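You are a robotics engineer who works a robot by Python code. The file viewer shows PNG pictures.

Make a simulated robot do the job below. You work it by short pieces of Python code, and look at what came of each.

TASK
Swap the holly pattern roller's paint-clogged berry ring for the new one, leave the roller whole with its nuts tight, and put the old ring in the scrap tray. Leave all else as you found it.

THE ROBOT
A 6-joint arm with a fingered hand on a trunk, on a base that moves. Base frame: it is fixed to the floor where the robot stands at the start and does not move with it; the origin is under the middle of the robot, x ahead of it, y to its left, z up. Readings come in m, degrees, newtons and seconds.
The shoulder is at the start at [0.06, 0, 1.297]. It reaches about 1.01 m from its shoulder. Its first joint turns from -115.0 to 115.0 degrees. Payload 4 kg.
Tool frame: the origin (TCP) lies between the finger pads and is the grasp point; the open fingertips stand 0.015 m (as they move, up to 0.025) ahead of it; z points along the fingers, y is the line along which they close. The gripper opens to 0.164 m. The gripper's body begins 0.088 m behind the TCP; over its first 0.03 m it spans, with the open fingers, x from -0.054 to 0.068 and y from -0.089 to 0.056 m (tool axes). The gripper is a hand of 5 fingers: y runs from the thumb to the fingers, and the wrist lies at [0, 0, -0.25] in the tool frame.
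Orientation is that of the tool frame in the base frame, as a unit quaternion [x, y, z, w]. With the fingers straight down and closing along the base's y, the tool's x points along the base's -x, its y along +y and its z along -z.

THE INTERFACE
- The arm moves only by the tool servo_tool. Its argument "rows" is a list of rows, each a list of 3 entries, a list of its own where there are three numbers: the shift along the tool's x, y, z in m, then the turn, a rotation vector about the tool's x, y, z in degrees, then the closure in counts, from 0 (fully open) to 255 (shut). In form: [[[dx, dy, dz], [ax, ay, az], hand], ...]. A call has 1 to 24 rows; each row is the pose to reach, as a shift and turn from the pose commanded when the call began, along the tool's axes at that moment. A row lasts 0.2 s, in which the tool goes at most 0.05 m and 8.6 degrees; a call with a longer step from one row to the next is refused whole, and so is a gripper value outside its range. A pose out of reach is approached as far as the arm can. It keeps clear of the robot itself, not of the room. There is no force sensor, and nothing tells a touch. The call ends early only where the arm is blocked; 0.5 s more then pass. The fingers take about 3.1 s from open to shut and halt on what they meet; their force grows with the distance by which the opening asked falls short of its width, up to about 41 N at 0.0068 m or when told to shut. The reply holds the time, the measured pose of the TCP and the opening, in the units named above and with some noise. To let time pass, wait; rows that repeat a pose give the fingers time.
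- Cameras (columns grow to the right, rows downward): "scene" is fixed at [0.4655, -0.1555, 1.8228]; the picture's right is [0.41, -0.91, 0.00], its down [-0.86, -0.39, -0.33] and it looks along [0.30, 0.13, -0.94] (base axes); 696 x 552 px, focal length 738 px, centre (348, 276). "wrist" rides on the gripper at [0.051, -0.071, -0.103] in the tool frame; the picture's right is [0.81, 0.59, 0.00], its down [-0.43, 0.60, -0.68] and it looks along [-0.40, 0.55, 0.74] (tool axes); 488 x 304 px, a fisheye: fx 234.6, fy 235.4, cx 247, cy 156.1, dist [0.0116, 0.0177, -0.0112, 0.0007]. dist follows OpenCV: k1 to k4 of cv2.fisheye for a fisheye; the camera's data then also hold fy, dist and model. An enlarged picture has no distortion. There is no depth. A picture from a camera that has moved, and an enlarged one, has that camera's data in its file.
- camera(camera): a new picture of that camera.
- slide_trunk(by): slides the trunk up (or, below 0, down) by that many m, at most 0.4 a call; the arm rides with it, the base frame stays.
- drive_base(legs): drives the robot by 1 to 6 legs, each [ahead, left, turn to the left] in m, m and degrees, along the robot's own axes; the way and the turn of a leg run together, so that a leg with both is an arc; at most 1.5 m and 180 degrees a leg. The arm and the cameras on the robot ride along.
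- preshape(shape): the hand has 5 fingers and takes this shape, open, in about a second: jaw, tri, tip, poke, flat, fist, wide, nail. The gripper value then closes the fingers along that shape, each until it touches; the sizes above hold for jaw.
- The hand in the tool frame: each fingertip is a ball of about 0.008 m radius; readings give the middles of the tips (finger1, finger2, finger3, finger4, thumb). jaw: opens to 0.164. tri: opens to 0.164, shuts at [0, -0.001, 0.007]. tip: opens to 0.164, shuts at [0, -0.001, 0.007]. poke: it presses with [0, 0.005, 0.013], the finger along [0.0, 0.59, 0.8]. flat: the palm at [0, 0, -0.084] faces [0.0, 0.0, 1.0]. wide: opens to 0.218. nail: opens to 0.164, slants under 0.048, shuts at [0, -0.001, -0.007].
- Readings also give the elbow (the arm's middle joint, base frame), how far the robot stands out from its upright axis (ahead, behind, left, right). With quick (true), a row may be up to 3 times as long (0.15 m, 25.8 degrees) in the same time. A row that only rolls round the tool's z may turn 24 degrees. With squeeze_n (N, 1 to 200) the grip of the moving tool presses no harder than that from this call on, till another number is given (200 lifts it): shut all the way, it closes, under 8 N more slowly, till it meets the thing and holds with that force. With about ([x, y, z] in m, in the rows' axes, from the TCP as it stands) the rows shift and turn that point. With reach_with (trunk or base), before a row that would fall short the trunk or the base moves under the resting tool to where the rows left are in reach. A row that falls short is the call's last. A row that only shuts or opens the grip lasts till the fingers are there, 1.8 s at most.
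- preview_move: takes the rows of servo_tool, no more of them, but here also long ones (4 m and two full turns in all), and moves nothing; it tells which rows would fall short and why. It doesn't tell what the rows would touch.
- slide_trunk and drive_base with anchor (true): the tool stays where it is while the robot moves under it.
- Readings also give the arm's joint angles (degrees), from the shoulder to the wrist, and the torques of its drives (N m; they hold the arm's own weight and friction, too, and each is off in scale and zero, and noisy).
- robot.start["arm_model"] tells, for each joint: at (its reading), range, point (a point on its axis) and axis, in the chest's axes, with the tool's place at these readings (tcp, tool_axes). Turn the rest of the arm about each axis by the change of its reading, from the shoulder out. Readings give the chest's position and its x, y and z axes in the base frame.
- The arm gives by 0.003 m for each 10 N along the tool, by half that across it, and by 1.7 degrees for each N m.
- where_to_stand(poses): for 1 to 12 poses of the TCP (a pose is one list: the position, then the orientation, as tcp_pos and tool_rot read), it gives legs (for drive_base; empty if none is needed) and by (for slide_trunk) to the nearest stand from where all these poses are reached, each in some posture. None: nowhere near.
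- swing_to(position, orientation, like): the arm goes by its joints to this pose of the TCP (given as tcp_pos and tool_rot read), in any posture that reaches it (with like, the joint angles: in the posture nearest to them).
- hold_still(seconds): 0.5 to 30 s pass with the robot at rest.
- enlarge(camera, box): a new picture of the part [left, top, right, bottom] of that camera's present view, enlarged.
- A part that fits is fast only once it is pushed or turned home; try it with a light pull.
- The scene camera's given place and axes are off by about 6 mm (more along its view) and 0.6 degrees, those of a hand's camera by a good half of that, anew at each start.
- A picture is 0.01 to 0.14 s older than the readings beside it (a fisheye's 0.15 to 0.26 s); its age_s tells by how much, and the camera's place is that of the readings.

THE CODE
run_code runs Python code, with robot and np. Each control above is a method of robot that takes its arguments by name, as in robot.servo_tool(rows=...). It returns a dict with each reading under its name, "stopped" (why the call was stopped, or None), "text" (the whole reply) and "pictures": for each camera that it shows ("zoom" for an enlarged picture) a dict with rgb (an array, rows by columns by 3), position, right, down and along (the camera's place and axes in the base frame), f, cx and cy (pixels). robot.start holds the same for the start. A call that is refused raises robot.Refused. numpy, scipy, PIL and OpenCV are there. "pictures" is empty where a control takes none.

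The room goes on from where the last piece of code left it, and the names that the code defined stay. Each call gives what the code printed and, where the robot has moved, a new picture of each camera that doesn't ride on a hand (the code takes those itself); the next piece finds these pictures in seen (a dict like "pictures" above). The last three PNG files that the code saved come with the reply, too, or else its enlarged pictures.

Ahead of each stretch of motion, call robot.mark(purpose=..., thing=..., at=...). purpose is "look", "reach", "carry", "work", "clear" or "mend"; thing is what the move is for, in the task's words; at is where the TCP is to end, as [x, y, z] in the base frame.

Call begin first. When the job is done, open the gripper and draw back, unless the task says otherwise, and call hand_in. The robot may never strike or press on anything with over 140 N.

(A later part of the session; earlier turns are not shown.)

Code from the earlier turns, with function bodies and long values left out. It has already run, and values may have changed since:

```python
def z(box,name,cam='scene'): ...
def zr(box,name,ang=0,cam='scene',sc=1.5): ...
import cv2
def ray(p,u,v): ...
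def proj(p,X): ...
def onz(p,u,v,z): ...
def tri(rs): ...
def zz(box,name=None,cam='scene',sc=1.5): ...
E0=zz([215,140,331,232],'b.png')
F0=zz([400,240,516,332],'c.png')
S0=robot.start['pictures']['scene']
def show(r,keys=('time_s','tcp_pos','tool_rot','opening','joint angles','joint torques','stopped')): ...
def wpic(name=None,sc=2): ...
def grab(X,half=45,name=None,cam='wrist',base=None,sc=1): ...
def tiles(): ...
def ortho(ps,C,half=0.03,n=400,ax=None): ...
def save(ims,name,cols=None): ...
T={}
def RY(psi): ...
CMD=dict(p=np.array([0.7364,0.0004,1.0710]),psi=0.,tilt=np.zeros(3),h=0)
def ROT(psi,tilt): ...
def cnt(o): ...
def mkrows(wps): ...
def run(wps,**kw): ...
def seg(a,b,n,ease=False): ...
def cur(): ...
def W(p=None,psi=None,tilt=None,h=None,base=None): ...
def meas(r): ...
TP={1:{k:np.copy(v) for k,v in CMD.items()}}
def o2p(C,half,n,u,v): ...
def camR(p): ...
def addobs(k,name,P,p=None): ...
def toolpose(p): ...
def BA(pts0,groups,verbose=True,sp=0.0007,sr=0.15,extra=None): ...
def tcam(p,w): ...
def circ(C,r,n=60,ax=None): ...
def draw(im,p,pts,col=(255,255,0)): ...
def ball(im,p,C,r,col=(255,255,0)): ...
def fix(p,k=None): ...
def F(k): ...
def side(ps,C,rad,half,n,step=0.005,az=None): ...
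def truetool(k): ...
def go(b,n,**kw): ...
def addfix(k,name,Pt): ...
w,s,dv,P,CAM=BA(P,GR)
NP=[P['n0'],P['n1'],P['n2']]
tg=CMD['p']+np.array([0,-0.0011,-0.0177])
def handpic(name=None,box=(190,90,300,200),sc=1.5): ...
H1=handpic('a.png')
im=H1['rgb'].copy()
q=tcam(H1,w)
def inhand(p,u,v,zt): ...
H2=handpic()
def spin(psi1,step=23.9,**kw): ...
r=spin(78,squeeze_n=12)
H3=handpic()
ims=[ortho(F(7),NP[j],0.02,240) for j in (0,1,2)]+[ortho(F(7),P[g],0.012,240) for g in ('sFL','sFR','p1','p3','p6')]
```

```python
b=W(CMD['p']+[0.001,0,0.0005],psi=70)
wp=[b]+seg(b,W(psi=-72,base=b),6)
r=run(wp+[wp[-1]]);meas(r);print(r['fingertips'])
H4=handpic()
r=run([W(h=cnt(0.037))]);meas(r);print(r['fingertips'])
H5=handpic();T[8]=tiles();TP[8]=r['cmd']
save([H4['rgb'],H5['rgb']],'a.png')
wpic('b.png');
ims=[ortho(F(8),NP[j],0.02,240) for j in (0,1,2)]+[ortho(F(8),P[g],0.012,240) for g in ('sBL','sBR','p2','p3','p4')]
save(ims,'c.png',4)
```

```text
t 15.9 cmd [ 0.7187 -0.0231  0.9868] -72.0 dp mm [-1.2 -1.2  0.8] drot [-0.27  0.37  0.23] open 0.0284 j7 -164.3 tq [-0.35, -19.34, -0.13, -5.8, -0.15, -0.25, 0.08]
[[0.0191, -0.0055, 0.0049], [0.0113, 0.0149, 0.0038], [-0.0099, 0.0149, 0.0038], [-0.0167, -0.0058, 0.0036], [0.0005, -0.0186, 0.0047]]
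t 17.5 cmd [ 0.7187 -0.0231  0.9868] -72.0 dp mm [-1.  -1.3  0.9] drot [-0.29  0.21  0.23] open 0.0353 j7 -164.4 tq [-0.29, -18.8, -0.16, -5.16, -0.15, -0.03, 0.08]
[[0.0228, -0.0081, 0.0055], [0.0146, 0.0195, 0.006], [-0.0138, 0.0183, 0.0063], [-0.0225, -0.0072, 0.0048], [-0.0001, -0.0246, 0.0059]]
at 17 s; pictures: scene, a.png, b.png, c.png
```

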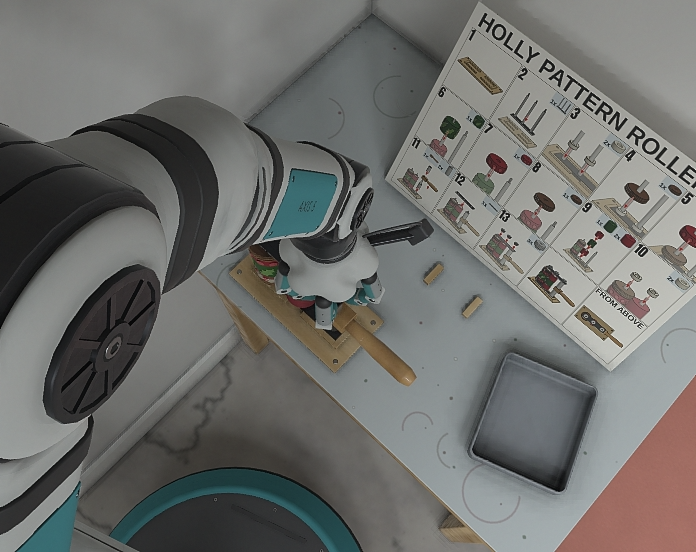

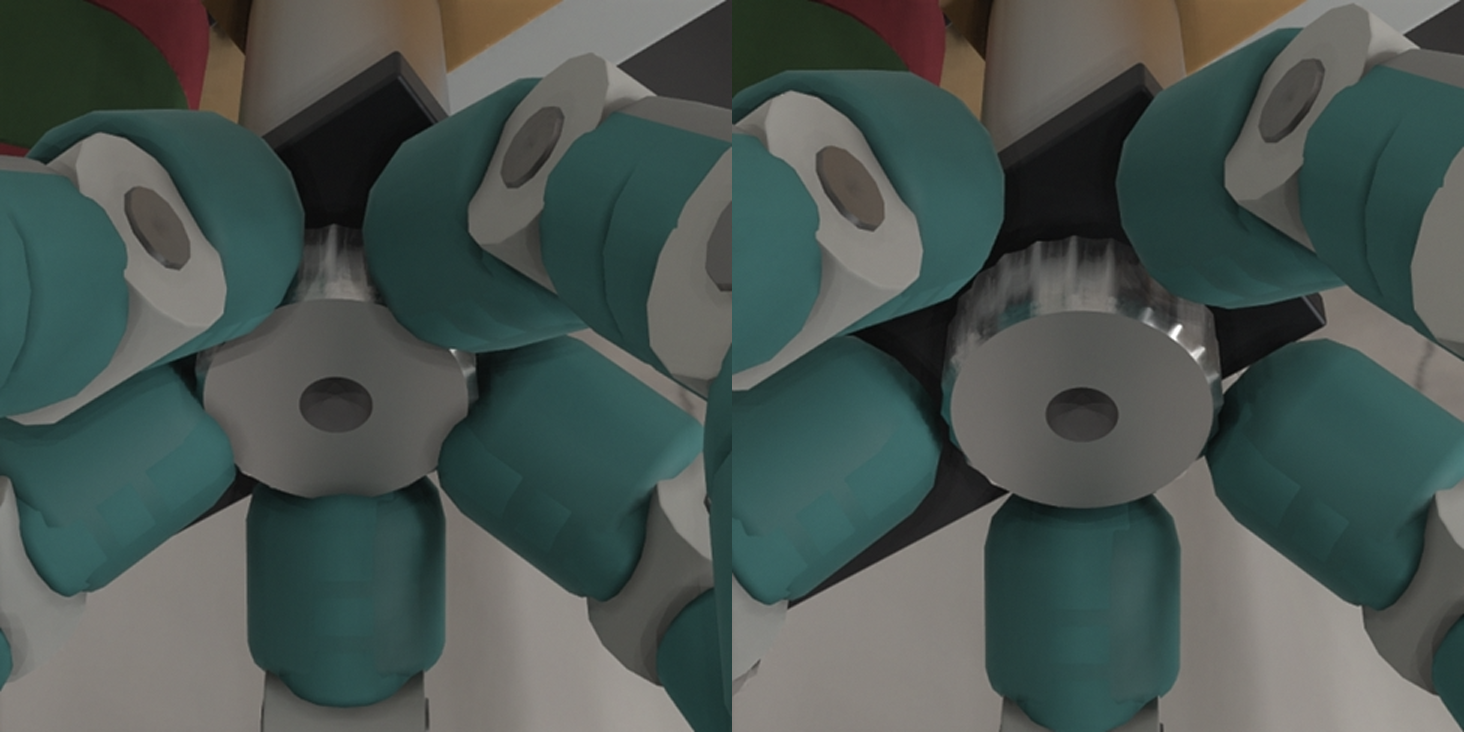

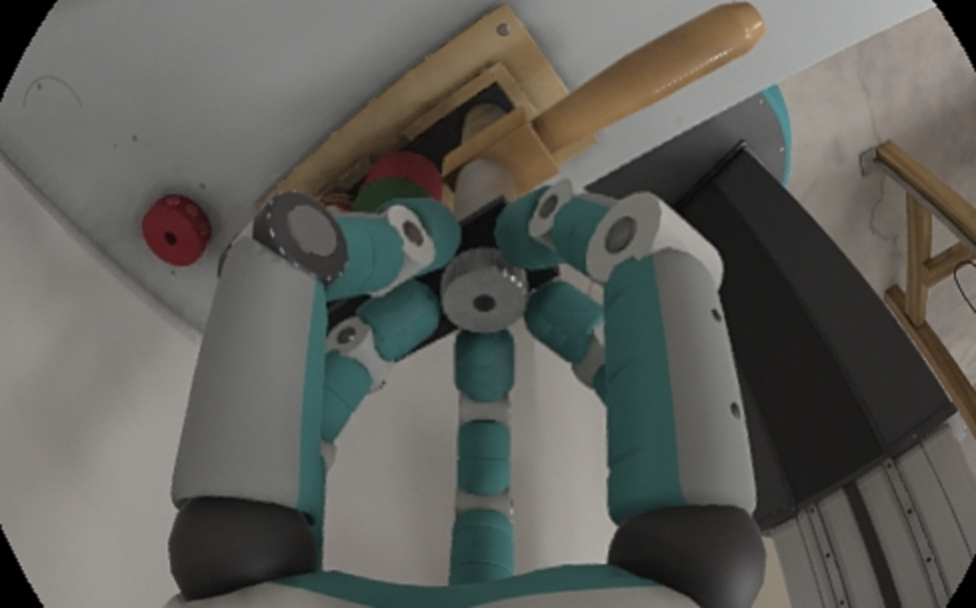

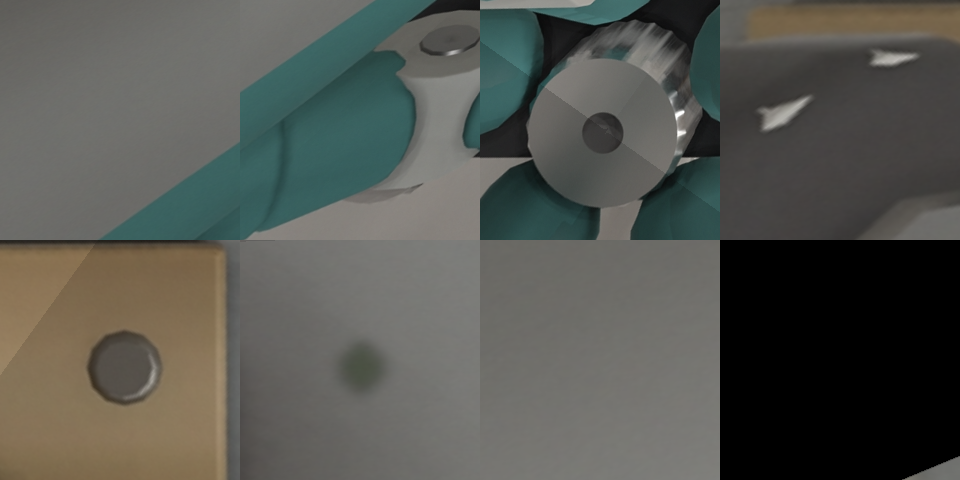

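```python
TH=np.arctan2(-(NP[0]-NP[2])[0],(NP[0]-NP[2])[1]);EX=np.array([np.cos(TH),np.sin(TH),0]);EY=np.array([-np.sin(TH),np.cos(TH),0])
def at(p,z,x=0,y=0):
    q=np.array(p,float)+x*EX+y*EY;q[2]=z;return q
cBR=at(NP[2],0.9695,.0168,-.02);cFR=at(NP[2],0.9695,-.0168,-.02)
ims=[ortho(F(k),c,0.006,240) for c in (cBR,cFR) for k in ('s',1,2,3,5,8)]
save(ims,'a.png',6)
ims=[ortho(F(k),at(NP[j],0.980),0.007,350) for k,j in (('s',0),('s',1),('s',2),(1,2),(3,1),(2,2))]
save([np.clip(i.astype(float)*2.2,0,255).astype(np.uint8) for i in ims],'b.png',3)
```

```text
at 17 s; pictures: a.png, b.png
```

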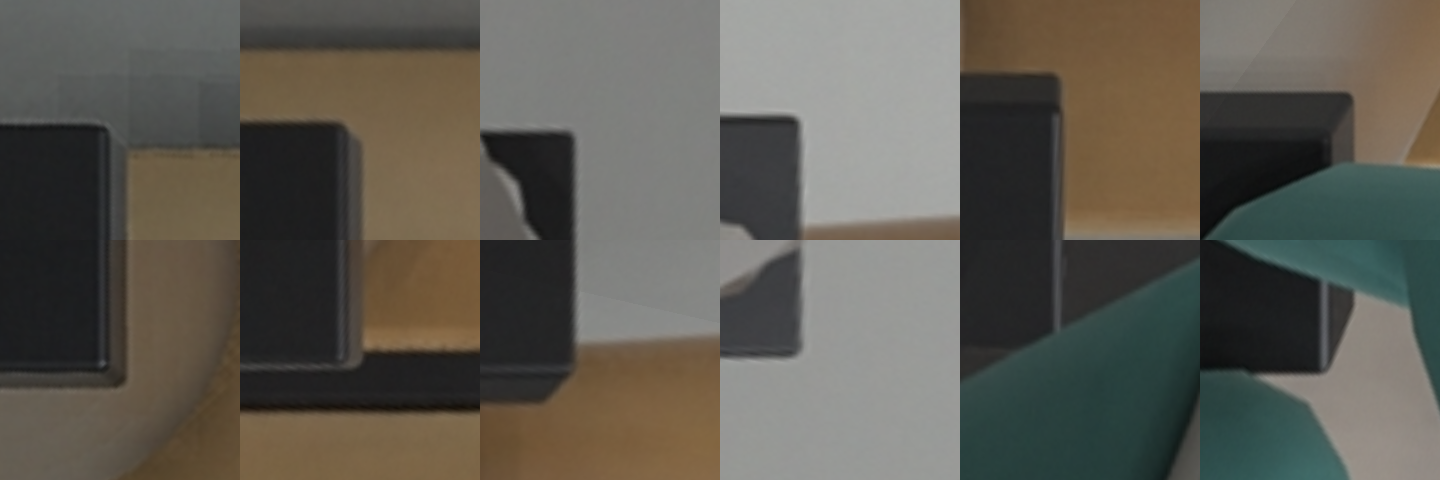

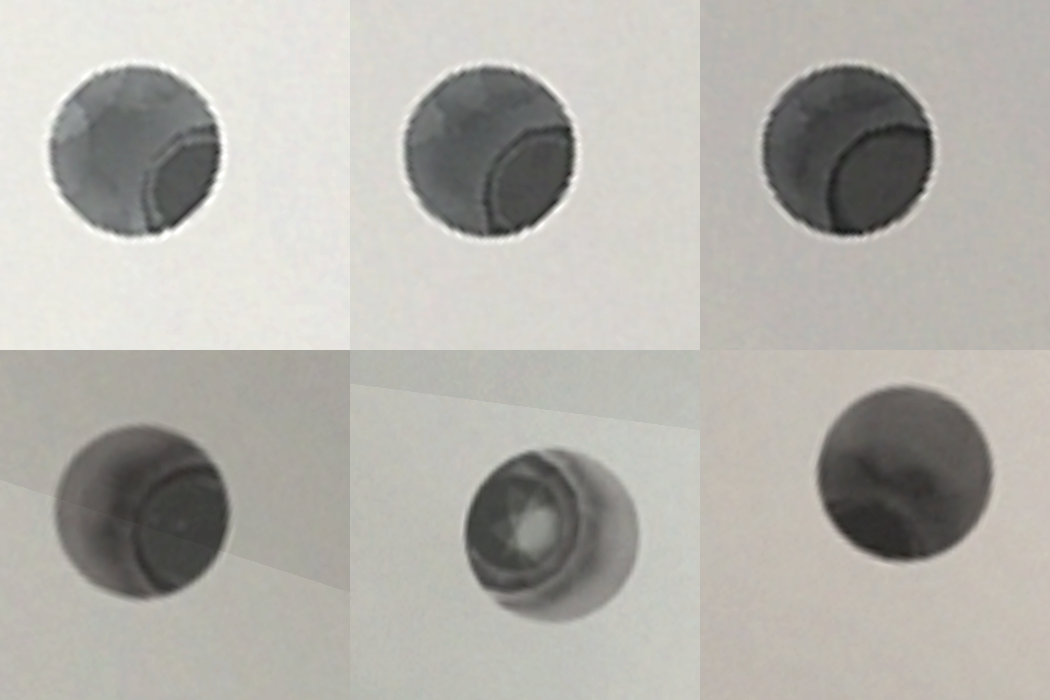

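```python
def roll(a,psi1,step=23.9):
    n=int(np.ceil(abs(psi1-a[1])/step));return seg(a,W(psi=psi1,base=a),n)
HO=cnt(0.039);HC=cnt(0.019)
def stroke(p0,p1,dz=0.0,sq=15,opening=True,ho=None,shift=(0,0)):
    ho=ho or HO
    wp=roll(W(h=ho),p0)
    a=wp[-1]
    if dz or any(shift): a=W(a[0]+[shift[0],shift[1],dz],base=a);wp.append(a)
    wp.append(W(h=HC,base=a))
    r=run(wp,squeeze_n=sq);meas(r)
    wp=roll(cur(),p1)
    if opening: wp.append(W(h=ho,base=wp[-1]))
    else: wp.append(wp[-1])
    r=run(wp);meas(r);return r
r=stroke(256,-72,dz=0.0005)
H6=handpic()
save([H5['rgb'],H6['rgb']],'a.png')
```

```text
t 22.9 cmd [ 0.7187 -0.0231  0.9873] 256.0 dp mm [-2.4  0.6 -0.1] drot [-0.23 -0.11  0.03] open 0.0251 j7 162.6 tq [0.46, -21.44, -0.28, -7.18, -0.16, -0.18, 0.01]
t 28.1 cmd [ 0.7187 -0.0231  0.9873] -72.0 dp mm [ 0.2 -1.6  0.7] drot [-0.04  0.25  0.14] open 0.0386 j7 -164.4 tq [-0.6, -18.06, -0.37, -5.51, -0.22, -0.11, 0.08]
at 28 s; pictures: scene, a.png
```

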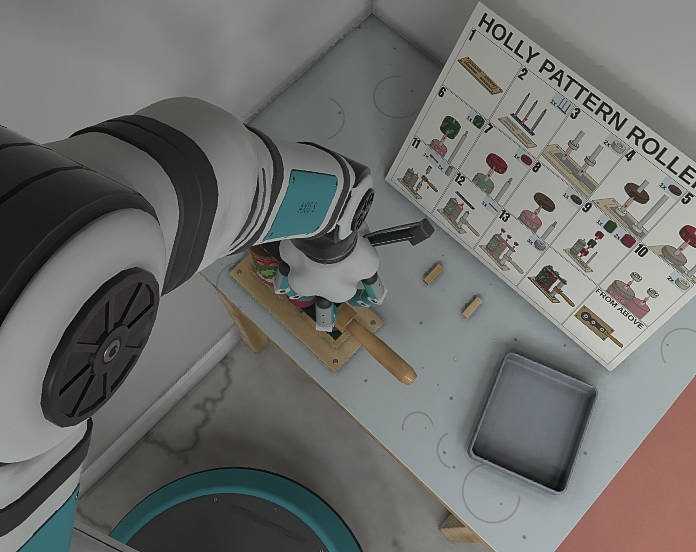

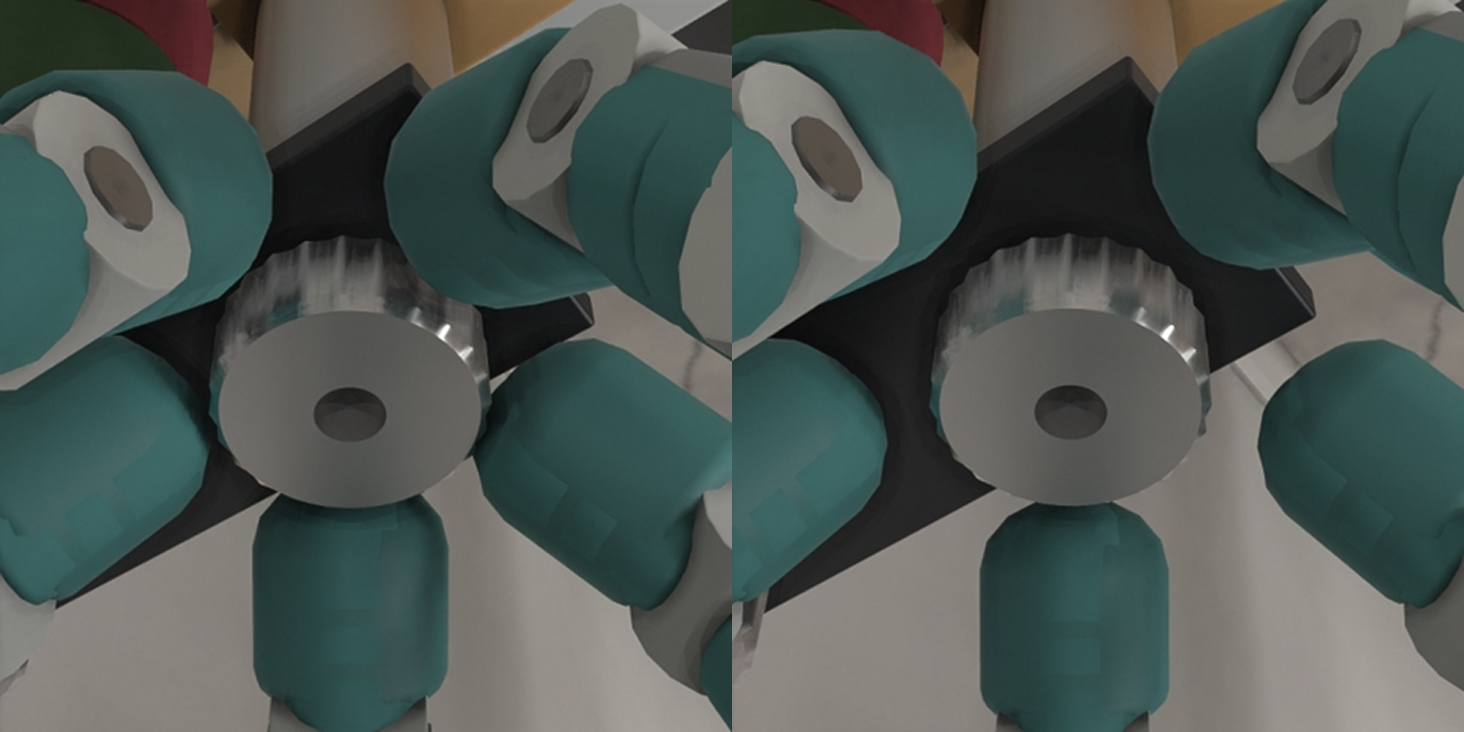

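```python
def match(ref,im,u,v,hw=22,rng=45):
    a=cv2.cvtColor(ref,cv2.COLOR_RGB2GRAY).astype(np.float32);b=cv2.cvtColor(im,cv2.COLOR_RGB2GRAY).astype(np.float32)
    u,v=int(u),int(v);t=a[v-hw:v+hw,u-hw:u+hw]
    x0,y0=max(0,u-hw-rng),max(0,v-hw-rng)
    m=cv2.matchTemplate(b[y0:v+hw+rng,x0:u+hw+rng],t,cv2.TM_CCOEFF_NORMED)
    j,i=np.unravel_index(m.argmax(),m.shape)
    def sub(a,b,c): return 0.5*(a-c)/(a-2*b+c)
    di=sub(*m[j,i-1:i+2]) if 0<i<m.shape[1]-1 else 0;dj=sub(*m[j-1:j+2,i]) if 0<j<m.shape[0]-1 else 0
    return np.array([x0+i+di+hw,y0+j+dj+hw]),float(m.max())
def rise(H,ref=None):
    ref=ref or H6
    c,sc=match(ref['rgb'],H['rgb'],397,62);h,sh=match(ref['rgb'],H['rgb'],338,412,hw=50,rng=70)
    return c,h,round(sc,2),round(sh,2),'rel px',(h-c)-np.array([338-397,412-62])
print(rise(H5))
def stroke(p0,p1,dz=0.0,sq=15,end='open',ho=None,shift=(0,0),settle=True):
    ho=ho or HO;sg=np.sign(p1-p0)
    wp=roll(W(h=ho),p0+sg*2)
    a=W(wp[-1][0]+[shift[0],shift[1],dz],psi=p0,h=HC,base=wp[-1])
    wp+=[a,W(psi=p0+sg*0.5,base=a),W(psi=p0+sg*1.5,base=a)]
    wp+=roll(wp[-1],p1-sg*1)
    if end=='open':
        wp+=[W(psi=p1-sg*0.5,h=ho,base=wp[-1]),W(psi=p1,h=ho,base=wp[-1])]
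    else: wp+=[W(psi=p1,base=wp[-1])]
    if settle: wp+=[wp[-1]]
    k=len(roll(W(h=ho),p0+sg*2))+3
    r=run(wp[:k],squeeze_n=sq);meas(r)
    r=run(wp[k:]);meas(r);return r
r=stroke(256,-72,dz=0.0006)
H7=handpic();print(rise(H7))
save([H6['rgb'],H7['rgb']],'a.png')
```

```text
(array([409.2126,  68.5763]), array([349.1735, 414.3108]), 0.99, 0.99, 'rel px', array([-1.0392, -4.2655]))
t 32.5 cmd [ 0.7187 -0.0231  0.9879] 254.5 dp mm [-1.  -1.1 -0.3] drot [-0.41  0.03  0.39] open 0.0236 j7 161.9 tq [-0.96, -20.33, -0.08, -6.51, 0.01, -0.22, 0.05]
t 37.1 cmd [ 0.7187 -0.0231  0.9879] -72.0 dp mm [-0.8 -1.  -0.3] drot [-0.16  0.03  0.14] open 0.0395 j7 -165.0 tq [0.03, -18.24, -0.14, -5.31, -0.06, -0.13, 0.02]
(array([399.8608,  50.3812]), array([340.3049, 407.9051]), 1.0, 1.0, 'rel px', array([-0.5559,  7.5239]))
at 37 s; pictures: scene, a.png
```

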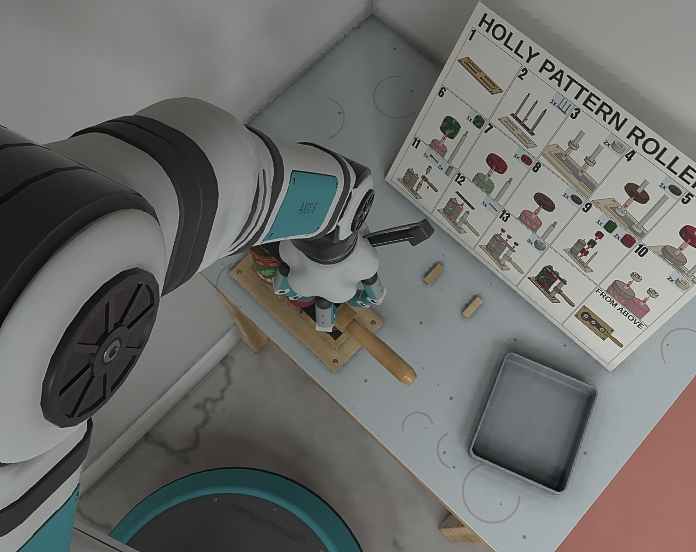

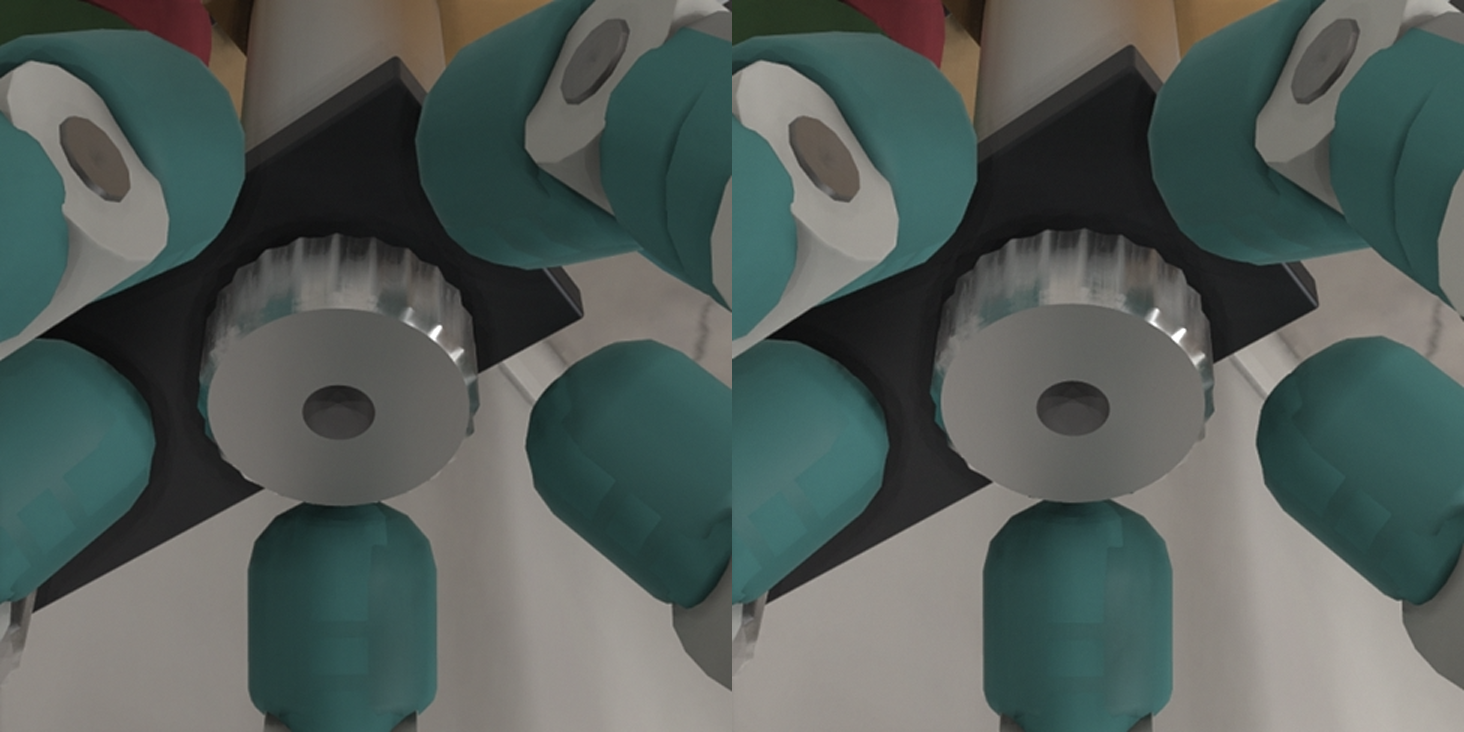

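```python
prev=7.5;HS=[H7];nst=3
for i in range(3):
    r=stroke(256,-72,dz=0.0009);nst+=1
    H=handpic();HS.append(H);q=rise(H);print(nst,q)
    d=q[-1][1]-prev;prev=q[-1][1]
    if d<3 or q[3]<0.9: break
save([h['rgb'] for h in HS[-2:]],'a.png')
```

```text
t 41.9 cmd [ 0.7187 -0.0231  0.9888] 254.5 dp mm [-1.  -0.8 -0.3] drot [-0.43  0.19  0.13] open 0.0259 j7 162.2 tq [-0.79, -21.58, -0.25, -6.52, -0.16, 0.01, 0.11]
t 46.4 cmd [ 0.7187 -0.0231  0.9888] -72.0 dp mm [-0.6 -2.1  0.4] drot [-0.29  0.21  0.39] open 0.0396 j7 -164.8 tq [0.15, -18.03, -0.43, -5.57, -0.09, -0.08, 0.03]
4 (array([400.2119,  47.3928]), array([341.2235, 407.5553]), 1.0, 0.99, 'rel px', array([ 0.0116, 10.1625]))
at 46 s; pictures: scene, a.png
```

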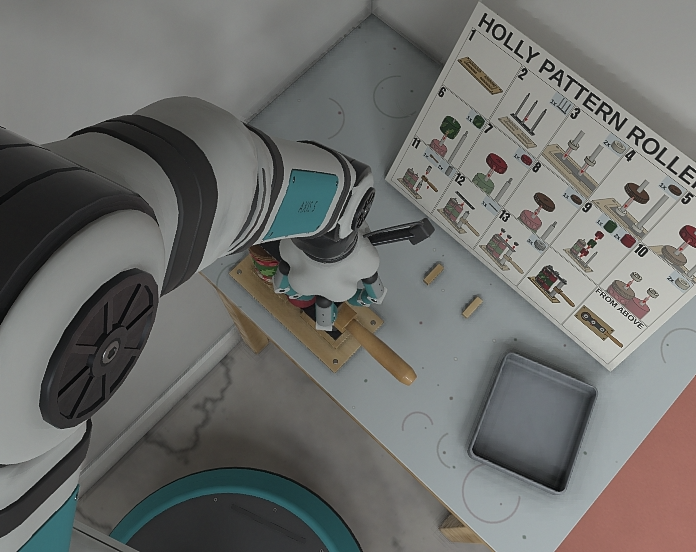

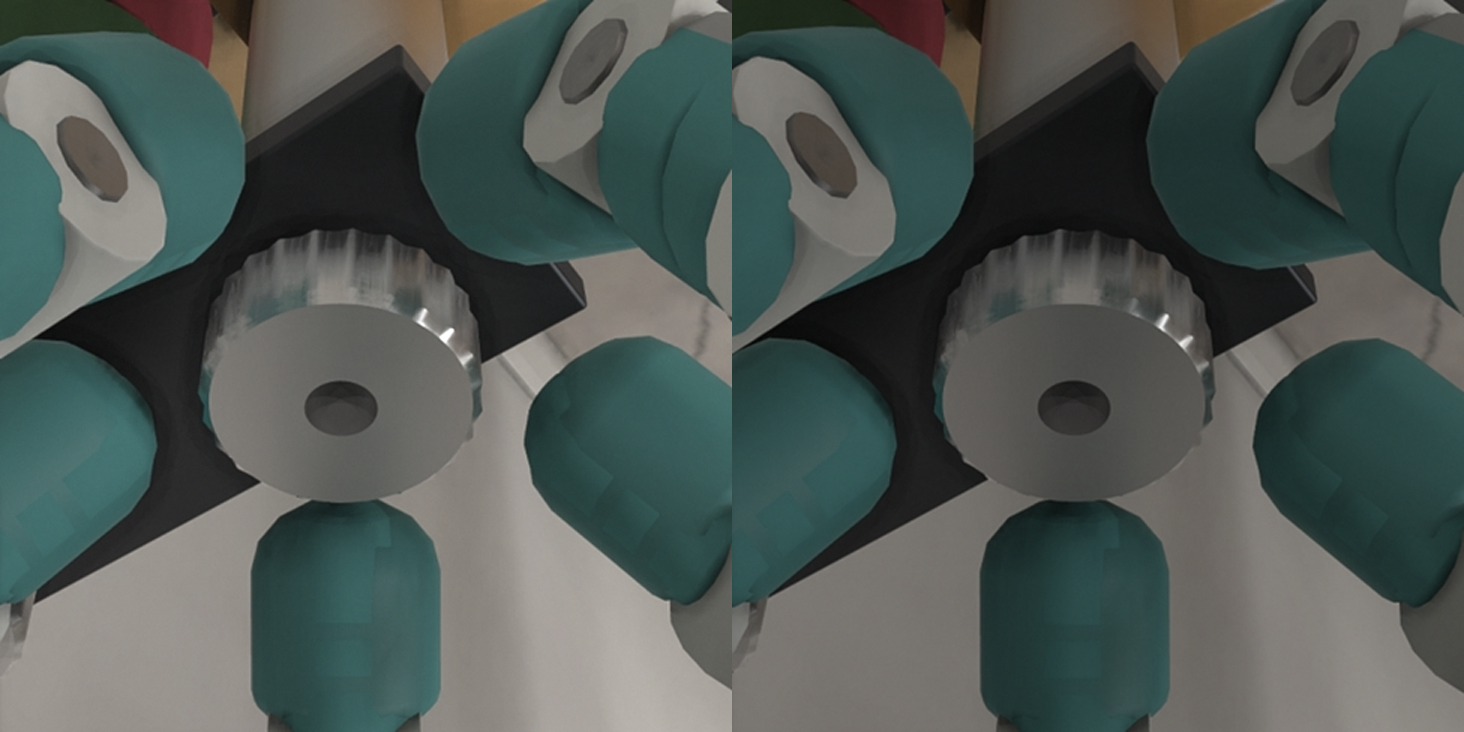

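```python
r=run([W(h=HC)],squeeze_n=12);meas(r)
Ha=handpic()
b=W(CMD['p']+[0,0,0.003])
r=run(seg(cur(),b,2)+[b]);meas(r);print(r['fingertips'])
Hb=handpic()
print(rise(Ha),rise(Hb))
save([Ha['rgb'],Hb['rgb']],'a.png')
```

```text
t 48.6 cmd [ 0.7187 -0.0231  0.9888] -72.0 dp mm [-1.3  0.1  0.5] drot [-0.29  0.21  0.39] open 0.027 j7 -164.7 tq [-0.65, -21.45, -0.15, -6.33, -0.12, -0.11, 0.07]
t 49.5 cmd [ 0.7187 -0.0231  0.9918] -72.0 dp mm [-0.  -0.1 -1.7] drot [-0.29  0.21  0.39] open 0.0269 j7 -164.6 tq [0.34, -22.66, -0.16, -6.6, -0.35, 0.15, 0.09]
[[0.017, -0.0062, 0.0049], [0.0099, 0.015, 0.0056], [-0.0113, 0.0143, 0.006], [-0.017, -0.0055, 0.0052], [0.0002, -0.0176, 0.0053]]
(array([394.1862,  58.4855]), array([335.3295, 422.0997]), 0.99, 0.99, 'rel px', array([ 0.1433, 13.6142])) (array([394.6539,  58.0855]), array([334.1453, 421.2922]), 0.99, 0.99, 'rel px', array([-1.5087, 13.2067]))
at 49 s; pictures: scene, a.png
```

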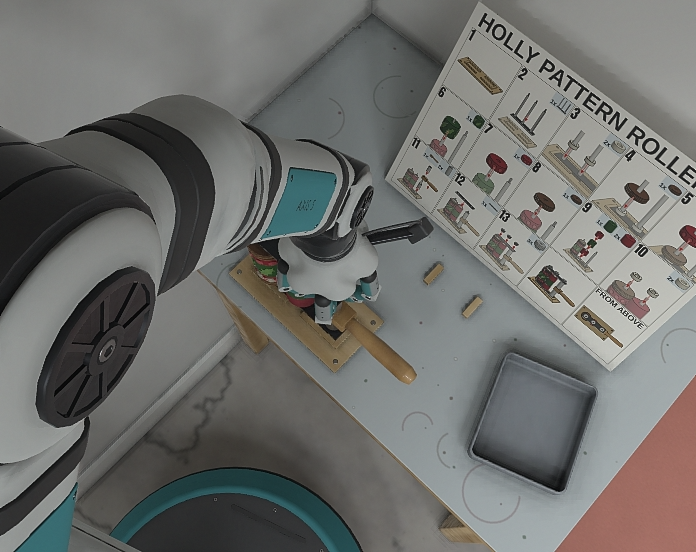

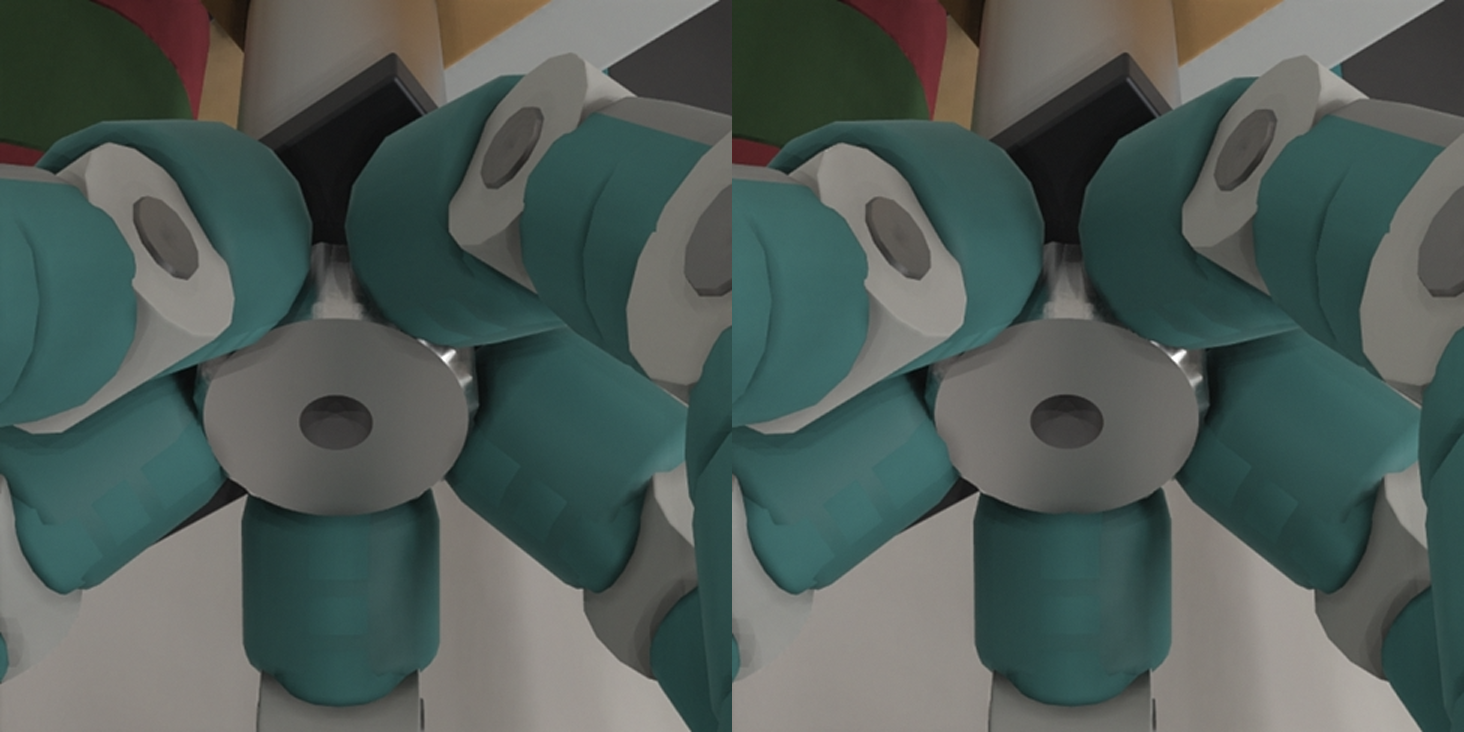

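```python
def stroke(p0,p1,dz=0.0,sq=15,ho=None,shift=(0,0),pre=0.0,hc=None):
    # from a closed grip: open, wind back to p0, close, turn to p1 and stay closed
    ho=ho or HO;sg=np.sign(p1-p0);c=cur();wp=[]
    if c[3]>ho+5:
        wp+=[W(c[0]+[0,0,pre],psi=c[1]+sg*0.4,h=ho)];wp+=[W(psi=c[1]-sg*0.4,base=wp[-1])]
    else: wp+=[]
    st=wp[-1] if wp else W(h=ho)
    if abs(st[1]-p0)>3: wp+=roll(st,p0+sg*2)
    st=wp[-1] if wp else st
    a=W(st[0]+[shift[0],shift[1],dz],psi=p0,h=hc or HC,base=st)
    wp+=[a,W(psi=p0+sg*0.5,base=a),W(psi=p0+sg*1.5,base=a)]
    r=run(wp,squeeze_n=sq)
    wp=roll(cur(),p1-sg*2)
    wp+=[W(psi=p1,base=wp[-1])]
    r=run(wp);meas(r);return r
prev=13.4
for i in range(3):
    r=stroke(256,-72,dz=0.0009,pre=-0.003 if i==0 else 0);nst+=1
    H=handpic();HS.append(H);q=rise(H);print(nst,q)
    d=q[-1][1]-prev;prev=q[-1][1]
    if d>12 or q[3]<0.9 or q[2]<0.9: break
save([h['rgb'] for h in HS[-2:]],'a.png')
```

```text
t 58.0 cmd [ 0.7187 -0.0231  0.9897] -72.0 dp mm [-1.7 -0.6  0. ] drot [-0.39  0.14 -0.02] open 0.0253 j7 -165.2 tq [0.16, -18.67, -0.21, -6.26, -0.2, -0.35, 0.03]
5 (array([403.7769,  41.6146]), array([339.5524, 407.9279]), 0.98, 0.99, 'rel px', array([-5.2245, 16.3133]))
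t 67.2 cmd [ 0.7187 -0.0231  0.9906] -72.0 dp mm [-0.7  0.2  0.5] drot [-0.2   0.28 -0.02] open 0.0219 j7 -164.6 tq [-0.18, -19.21, -0.05, -4.83, -0.04, -0.05, 0.0]
6 (array([401.014 ,  44.0328]), array([340.4997, 418.814 ]), 0.98, 0.97, 'rel px', array([-1.5144, 24.7812]))
t 75.3 cmd [ 0.7187 -0.0231  0.9915] -72.0 dp mm [-0.8 -0.9 -0.1] drot [-0.08  0.51 -0.02] open 0.0235 j7 -164.3 tq [-0.4, -18.75, -0.32, -5.42, -0.11, -0.21, 0.12]
7 (array([398.9535,  43.0463]), array([335.0132, 408.1517]), 0.98, 0.99, 'rel px', array([-4.9403, 15.1054]))
at 75 s; pictures: scene, a.png
```

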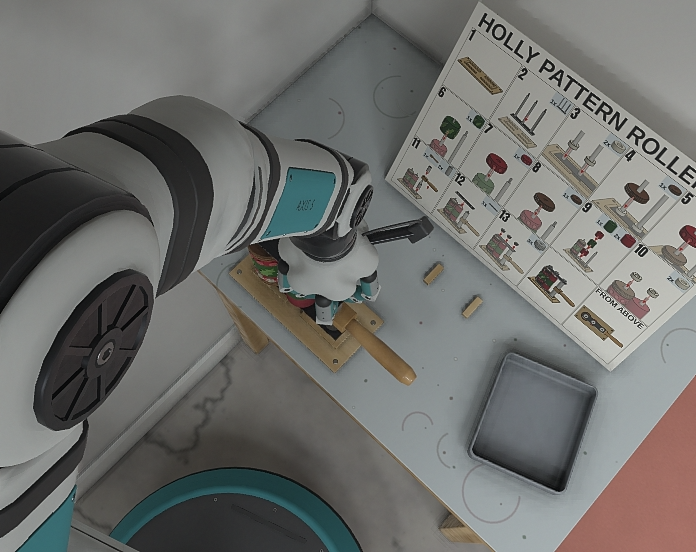

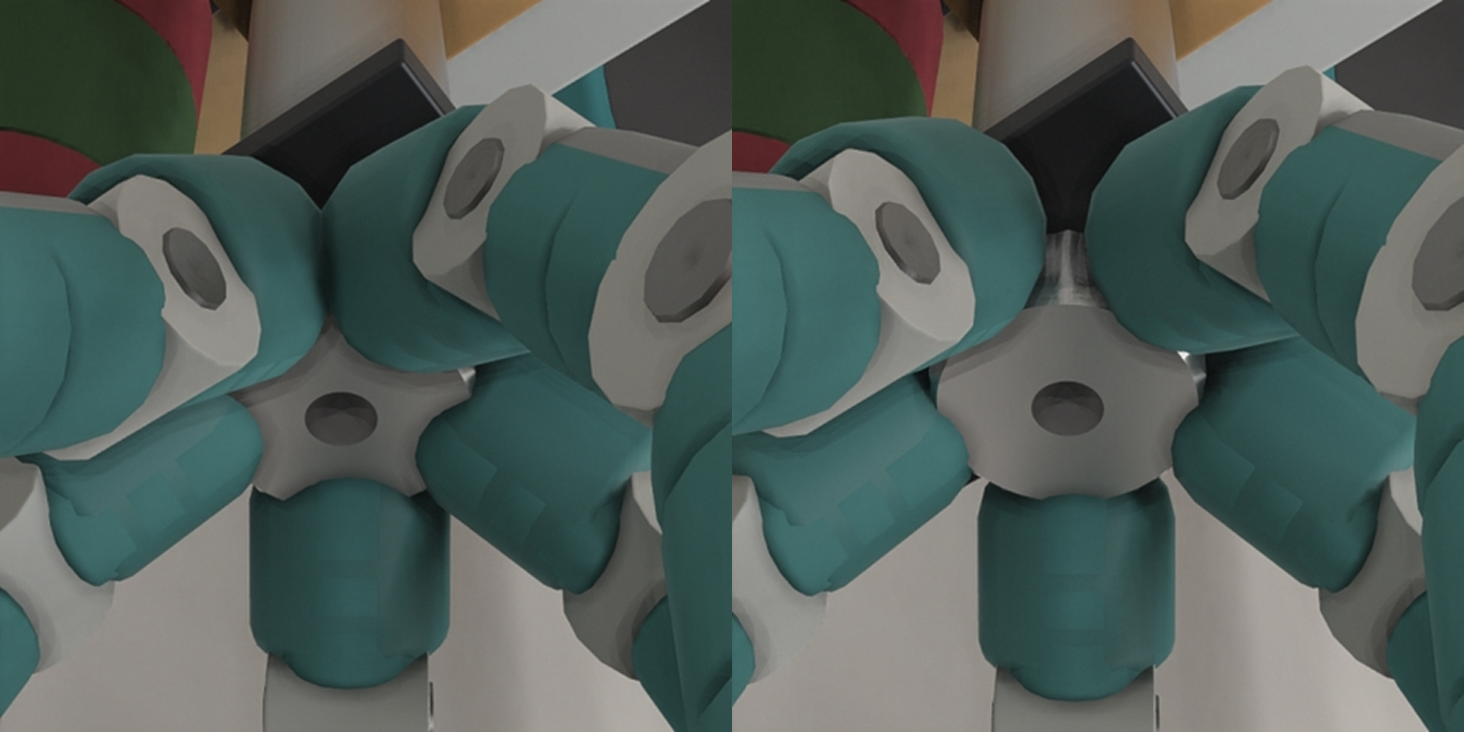

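```python
Z3=CMD['p'].copy()
robot.mark(purpose='carry',thing='nut by the handle',at=[float(Z3[0]),float(Z3[1]),1.01])
b=W(CMD['p']+[0,0,0.004])
r=run(seg(cur(),b,2)+[b],squeeze_n=8);meas(r);print(r['fingertips'])
Hb=handpic()
print(rise(Hb))
save([HS[-1]['rgb'],Hb['rgb']],'a.png')
```

```text
t 76.4 cmd [ 0.7187 -0.0231  0.9955] -72.0 dp mm [-1.6 -1.  -0.4] drot [-0.11  0.35  0.14] open 0.0235 j7 -164.3 tq [-0.31, -18.04, -0.14, -5.74, -0.16, -0.07, 0.08]
[[0.0178, -0.0063, 0.0059], [0.0105, 0.0151, 0.0047], [-0.0113, 0.0156, 0.0059], [-0.0174, -0.0048, 0.0064], [0.0003, -0.0178, 0.0061]]
(array([391.8774,  24.1281]), array([335.279 , 404.6044]), 0.98, 0.99, 'rel px', array([ 2.4016, 30.4763]))
at 76 s; pictures: scene, a.png
```

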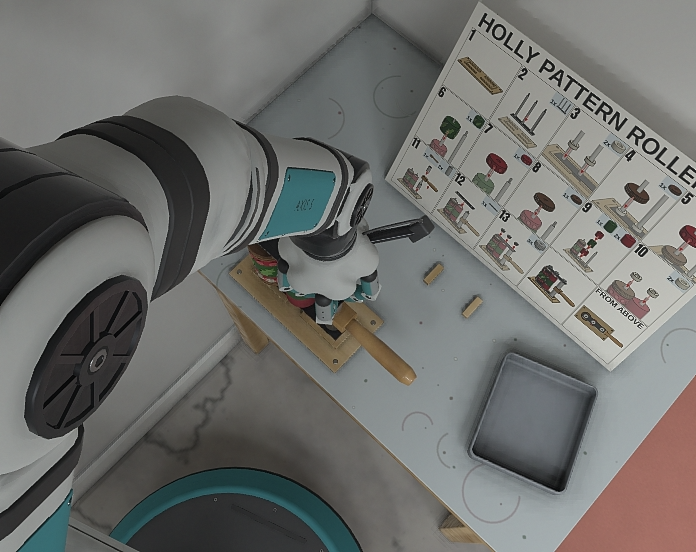

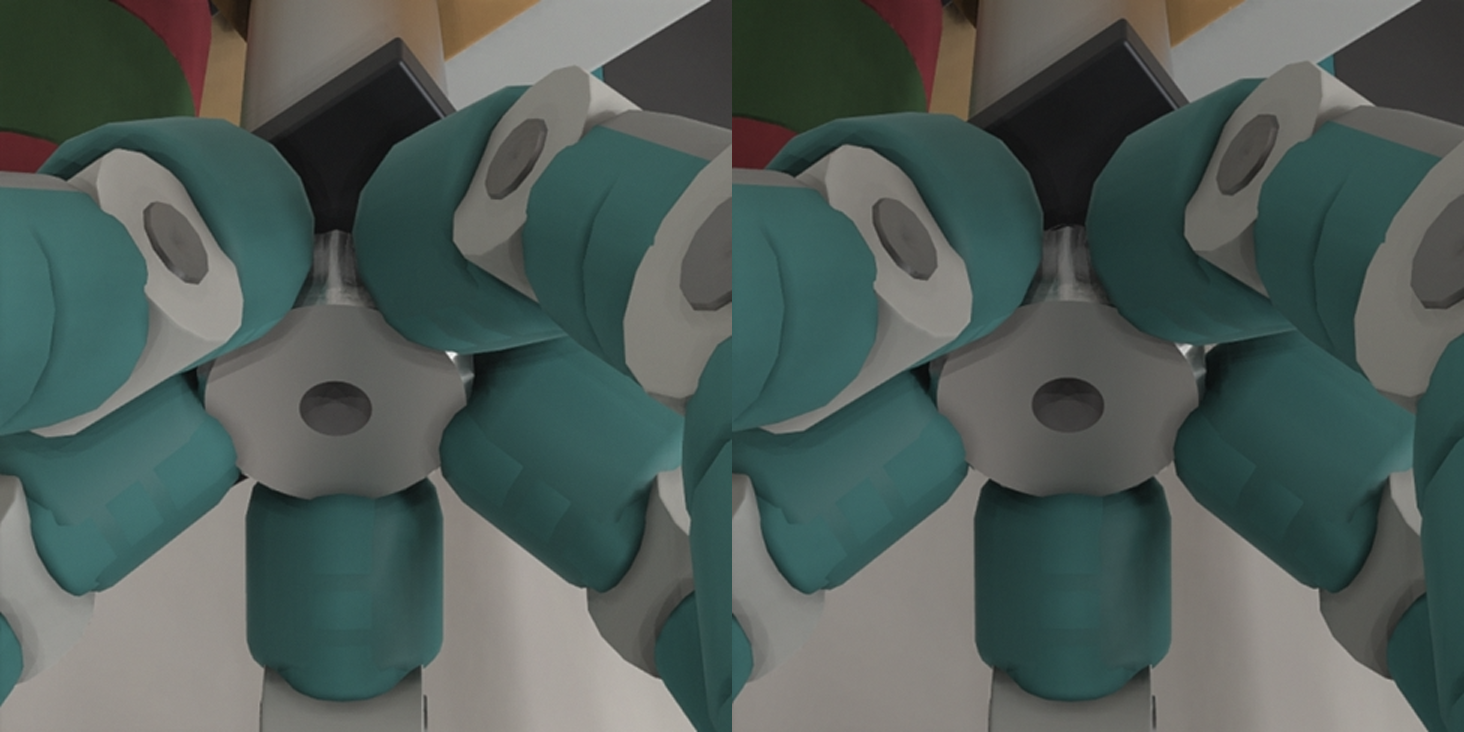

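```python
from scipy.interpolate import PchipInterpolator
def flow(wps,v=0.03,dr=8.0,minn=2,hold=1):
    pts=[cur()]+list(wps)
    X=np.array([np.concatenate([p,[psi],t,[h]]) for p,psi,t,h in pts],float)
    d=[max(np.linalg.norm(X[i+1,:3]-X[i,:3])/v,np.linalg.norm(X[i+1,3:7]-X[i,3:7])/dr,0.3) for i in range(len(X)-1)]
    t=np.concatenate([[0],np.cumsum(d)])
    f=PchipInterpolator(t,X)
    n=max(minn,int(np.ceil(t[-1]))+1)
    while True:
        vel=np.ones(n);vel[0]=0.5;vel[-1]=0.25
        if n>3: vel[-2]=0.7
        ts=np.cumsum(vel)/vel.sum()*t[-1]
        Y=f(ts);Y[-1]=X[-1];D=np.diff(np.vstack([X[:1],Y]),axis=0)
        if np.linalg.norm(D[:,:3],axis=1).max()<=min(v*1.35,0.049) and (abs(D[:,3])+np.linalg.norm(D[:,4:7],axis=1)).max()<=(8.5 if dr<=8.6 else 25.5): break
        n+=1
    out=[(y[:3],y[3],y[4:7],y[7]) for y in Y]
    return out+[out[-1]]*hold
ZT=0.819
def tb(x,y,z): return at(NP[0],z,x,y)
def totb(p): return np.array([(p-NP[0])@EX,(p-NP[0])@EY,p[2]])
Es,Fs=fix(E0,'s'),fix(F0,'s')
NEW=onz(Es,424,354,ZT+.02);print('new',NEW,totb(NEW))
BL=np.array([onz(Fs,*q,ZT+.012) for q in [(353,212),(396,250),(255,392),(213,356),(701,510),(745,547),(603,695),(558,657)]]);print([totb(b) for b in BL])
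Ss=fix(S0,'s');print('sheet',totb(onz(Ss,385,180,ZT)),'wall',totb(onz(Ss,143,214,ZT)),totb(onz(Ss,372,14,ZT)))
SP={2:tb(0.112,-0.115,ZT),1:tb(0.112,0.0,ZT),0:tb(0.155,0.042,ZT)}
robot.mark(purpose='carry',thing='nut by the handle',at=[float(SP[2][0]),float(SP[2][1]),0.838])
c=CMD['p']
r=run(flow([W(at(c,1.02)),W(at(c,1.02,0.05,0)),W(at(SP[2],0.97)),W(at(SP[2],0.865))]));meas(r)
T[9]=tiles();TP[9]=r['cmd']
wpic('a.png');Hc=handpic('b.png')
```

```text
new [0.8705 0.1617 0.839 ] [0.0834 0.1142 0.839 ]
[array([ 0.1658, -0.1623,  0.831 ]), array([ 0.1656, -0.1715,  0.831 ]), array([ 0.1324, -0.1709,  0.831 ]), array([ 0.1324, -0.1622,  0.831 ]), array([ 0.1656, -0.2345,  0.831 ]), array([ 0.1657, -0.2434,  0.831 ]), array([ 0.1322, -0.2429,  0.831 ]), array([ 0.1321, -0.2338,  0.831 ])]
sheet [ 0.2153 -0.0126  0.819 ] wall [-0.0725  0.2109  0.819 ] [0.4242 0.2075 0.819 ]
t 79.0 cmd [ 0.8224 -0.0641  0.865 ] -72.0 dp mm [-1.5 -0.9  0.4] drot [-0.04  0.25  0.14] open 0.0235 j7 -168.6 tq [-0.18, -24.85, -0.03, -5.58, -0.15, -0.12, 0.08]
at 79 s; pictures: scene, a.png, b.png
```

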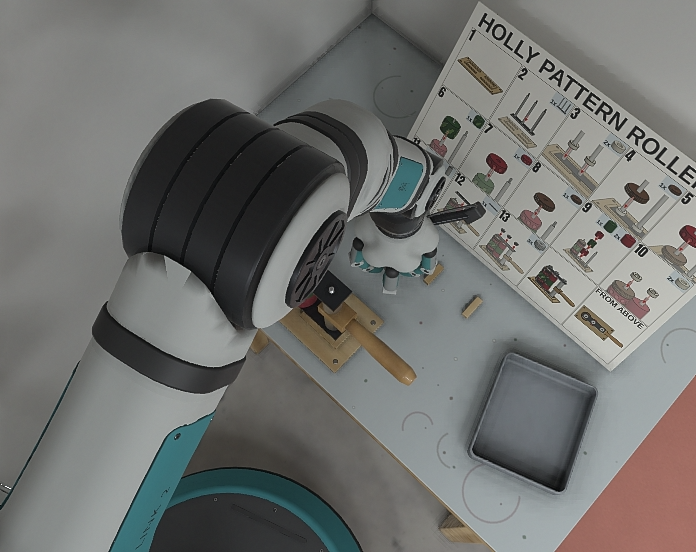

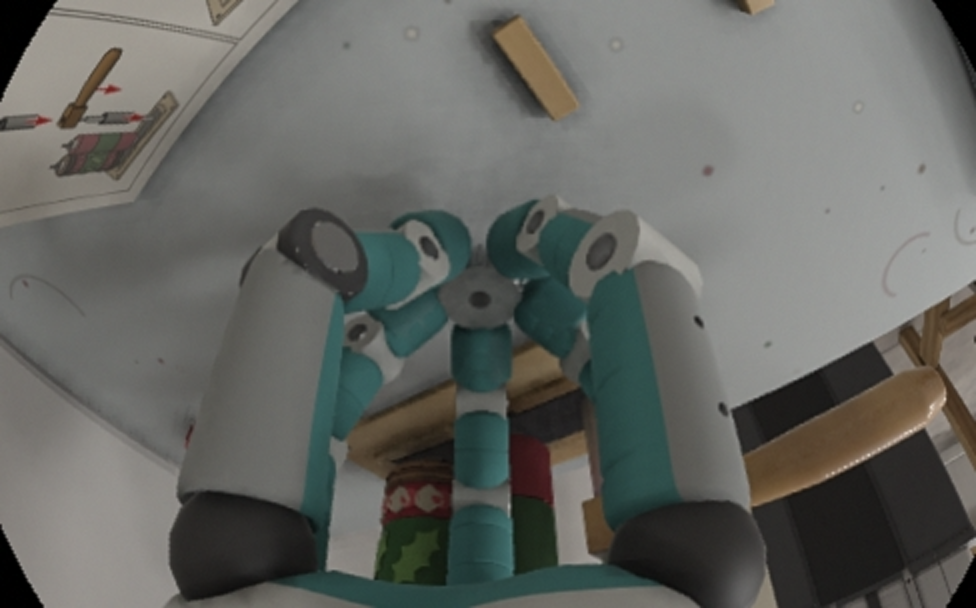

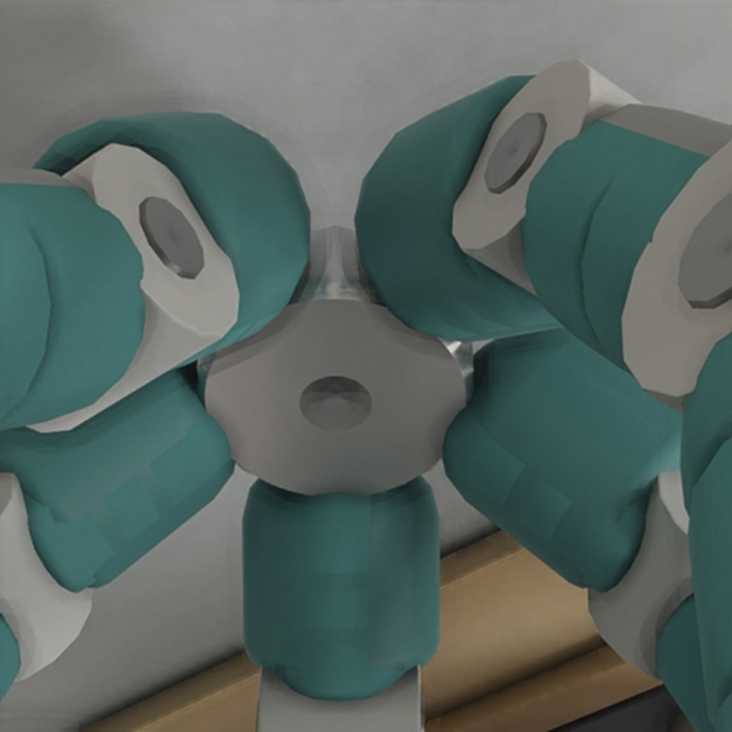

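```python
T[9]+=[grab(P[g],45) for g in ('p4','p6')]
ex={}
for n,uv in dict(p7=(309,88),p8=(388,141),p9=(817,399)).items():
    addobs('s',n,onz(F0,*uv,0.83),F0);P[n]=onz(Fs,*uv,ZT)
ims=[ortho(F(9),P[g],0.008,200) for g in ('p1','p5','p4','p6','p7','p8','p9')]+[ortho(F(7),P[g],0.008,200) for g in ('sFL','sFR','p3','p6')]+[ortho(F(8),P[g],0.008,200) for g in ('sBR','p2')]+[ortho(F(2),P[g],0.008,200) for g in ('p7','p8')]
save(ims,'a.png',5)
c=NP[0].copy();c[2]=0.87
T[9].append(grab(c,45))
save(side(F(9),c,0.0265,0.05,800,0.002),'b.png')
```

```text
at 79 s; pictures: a.png, b.png
```

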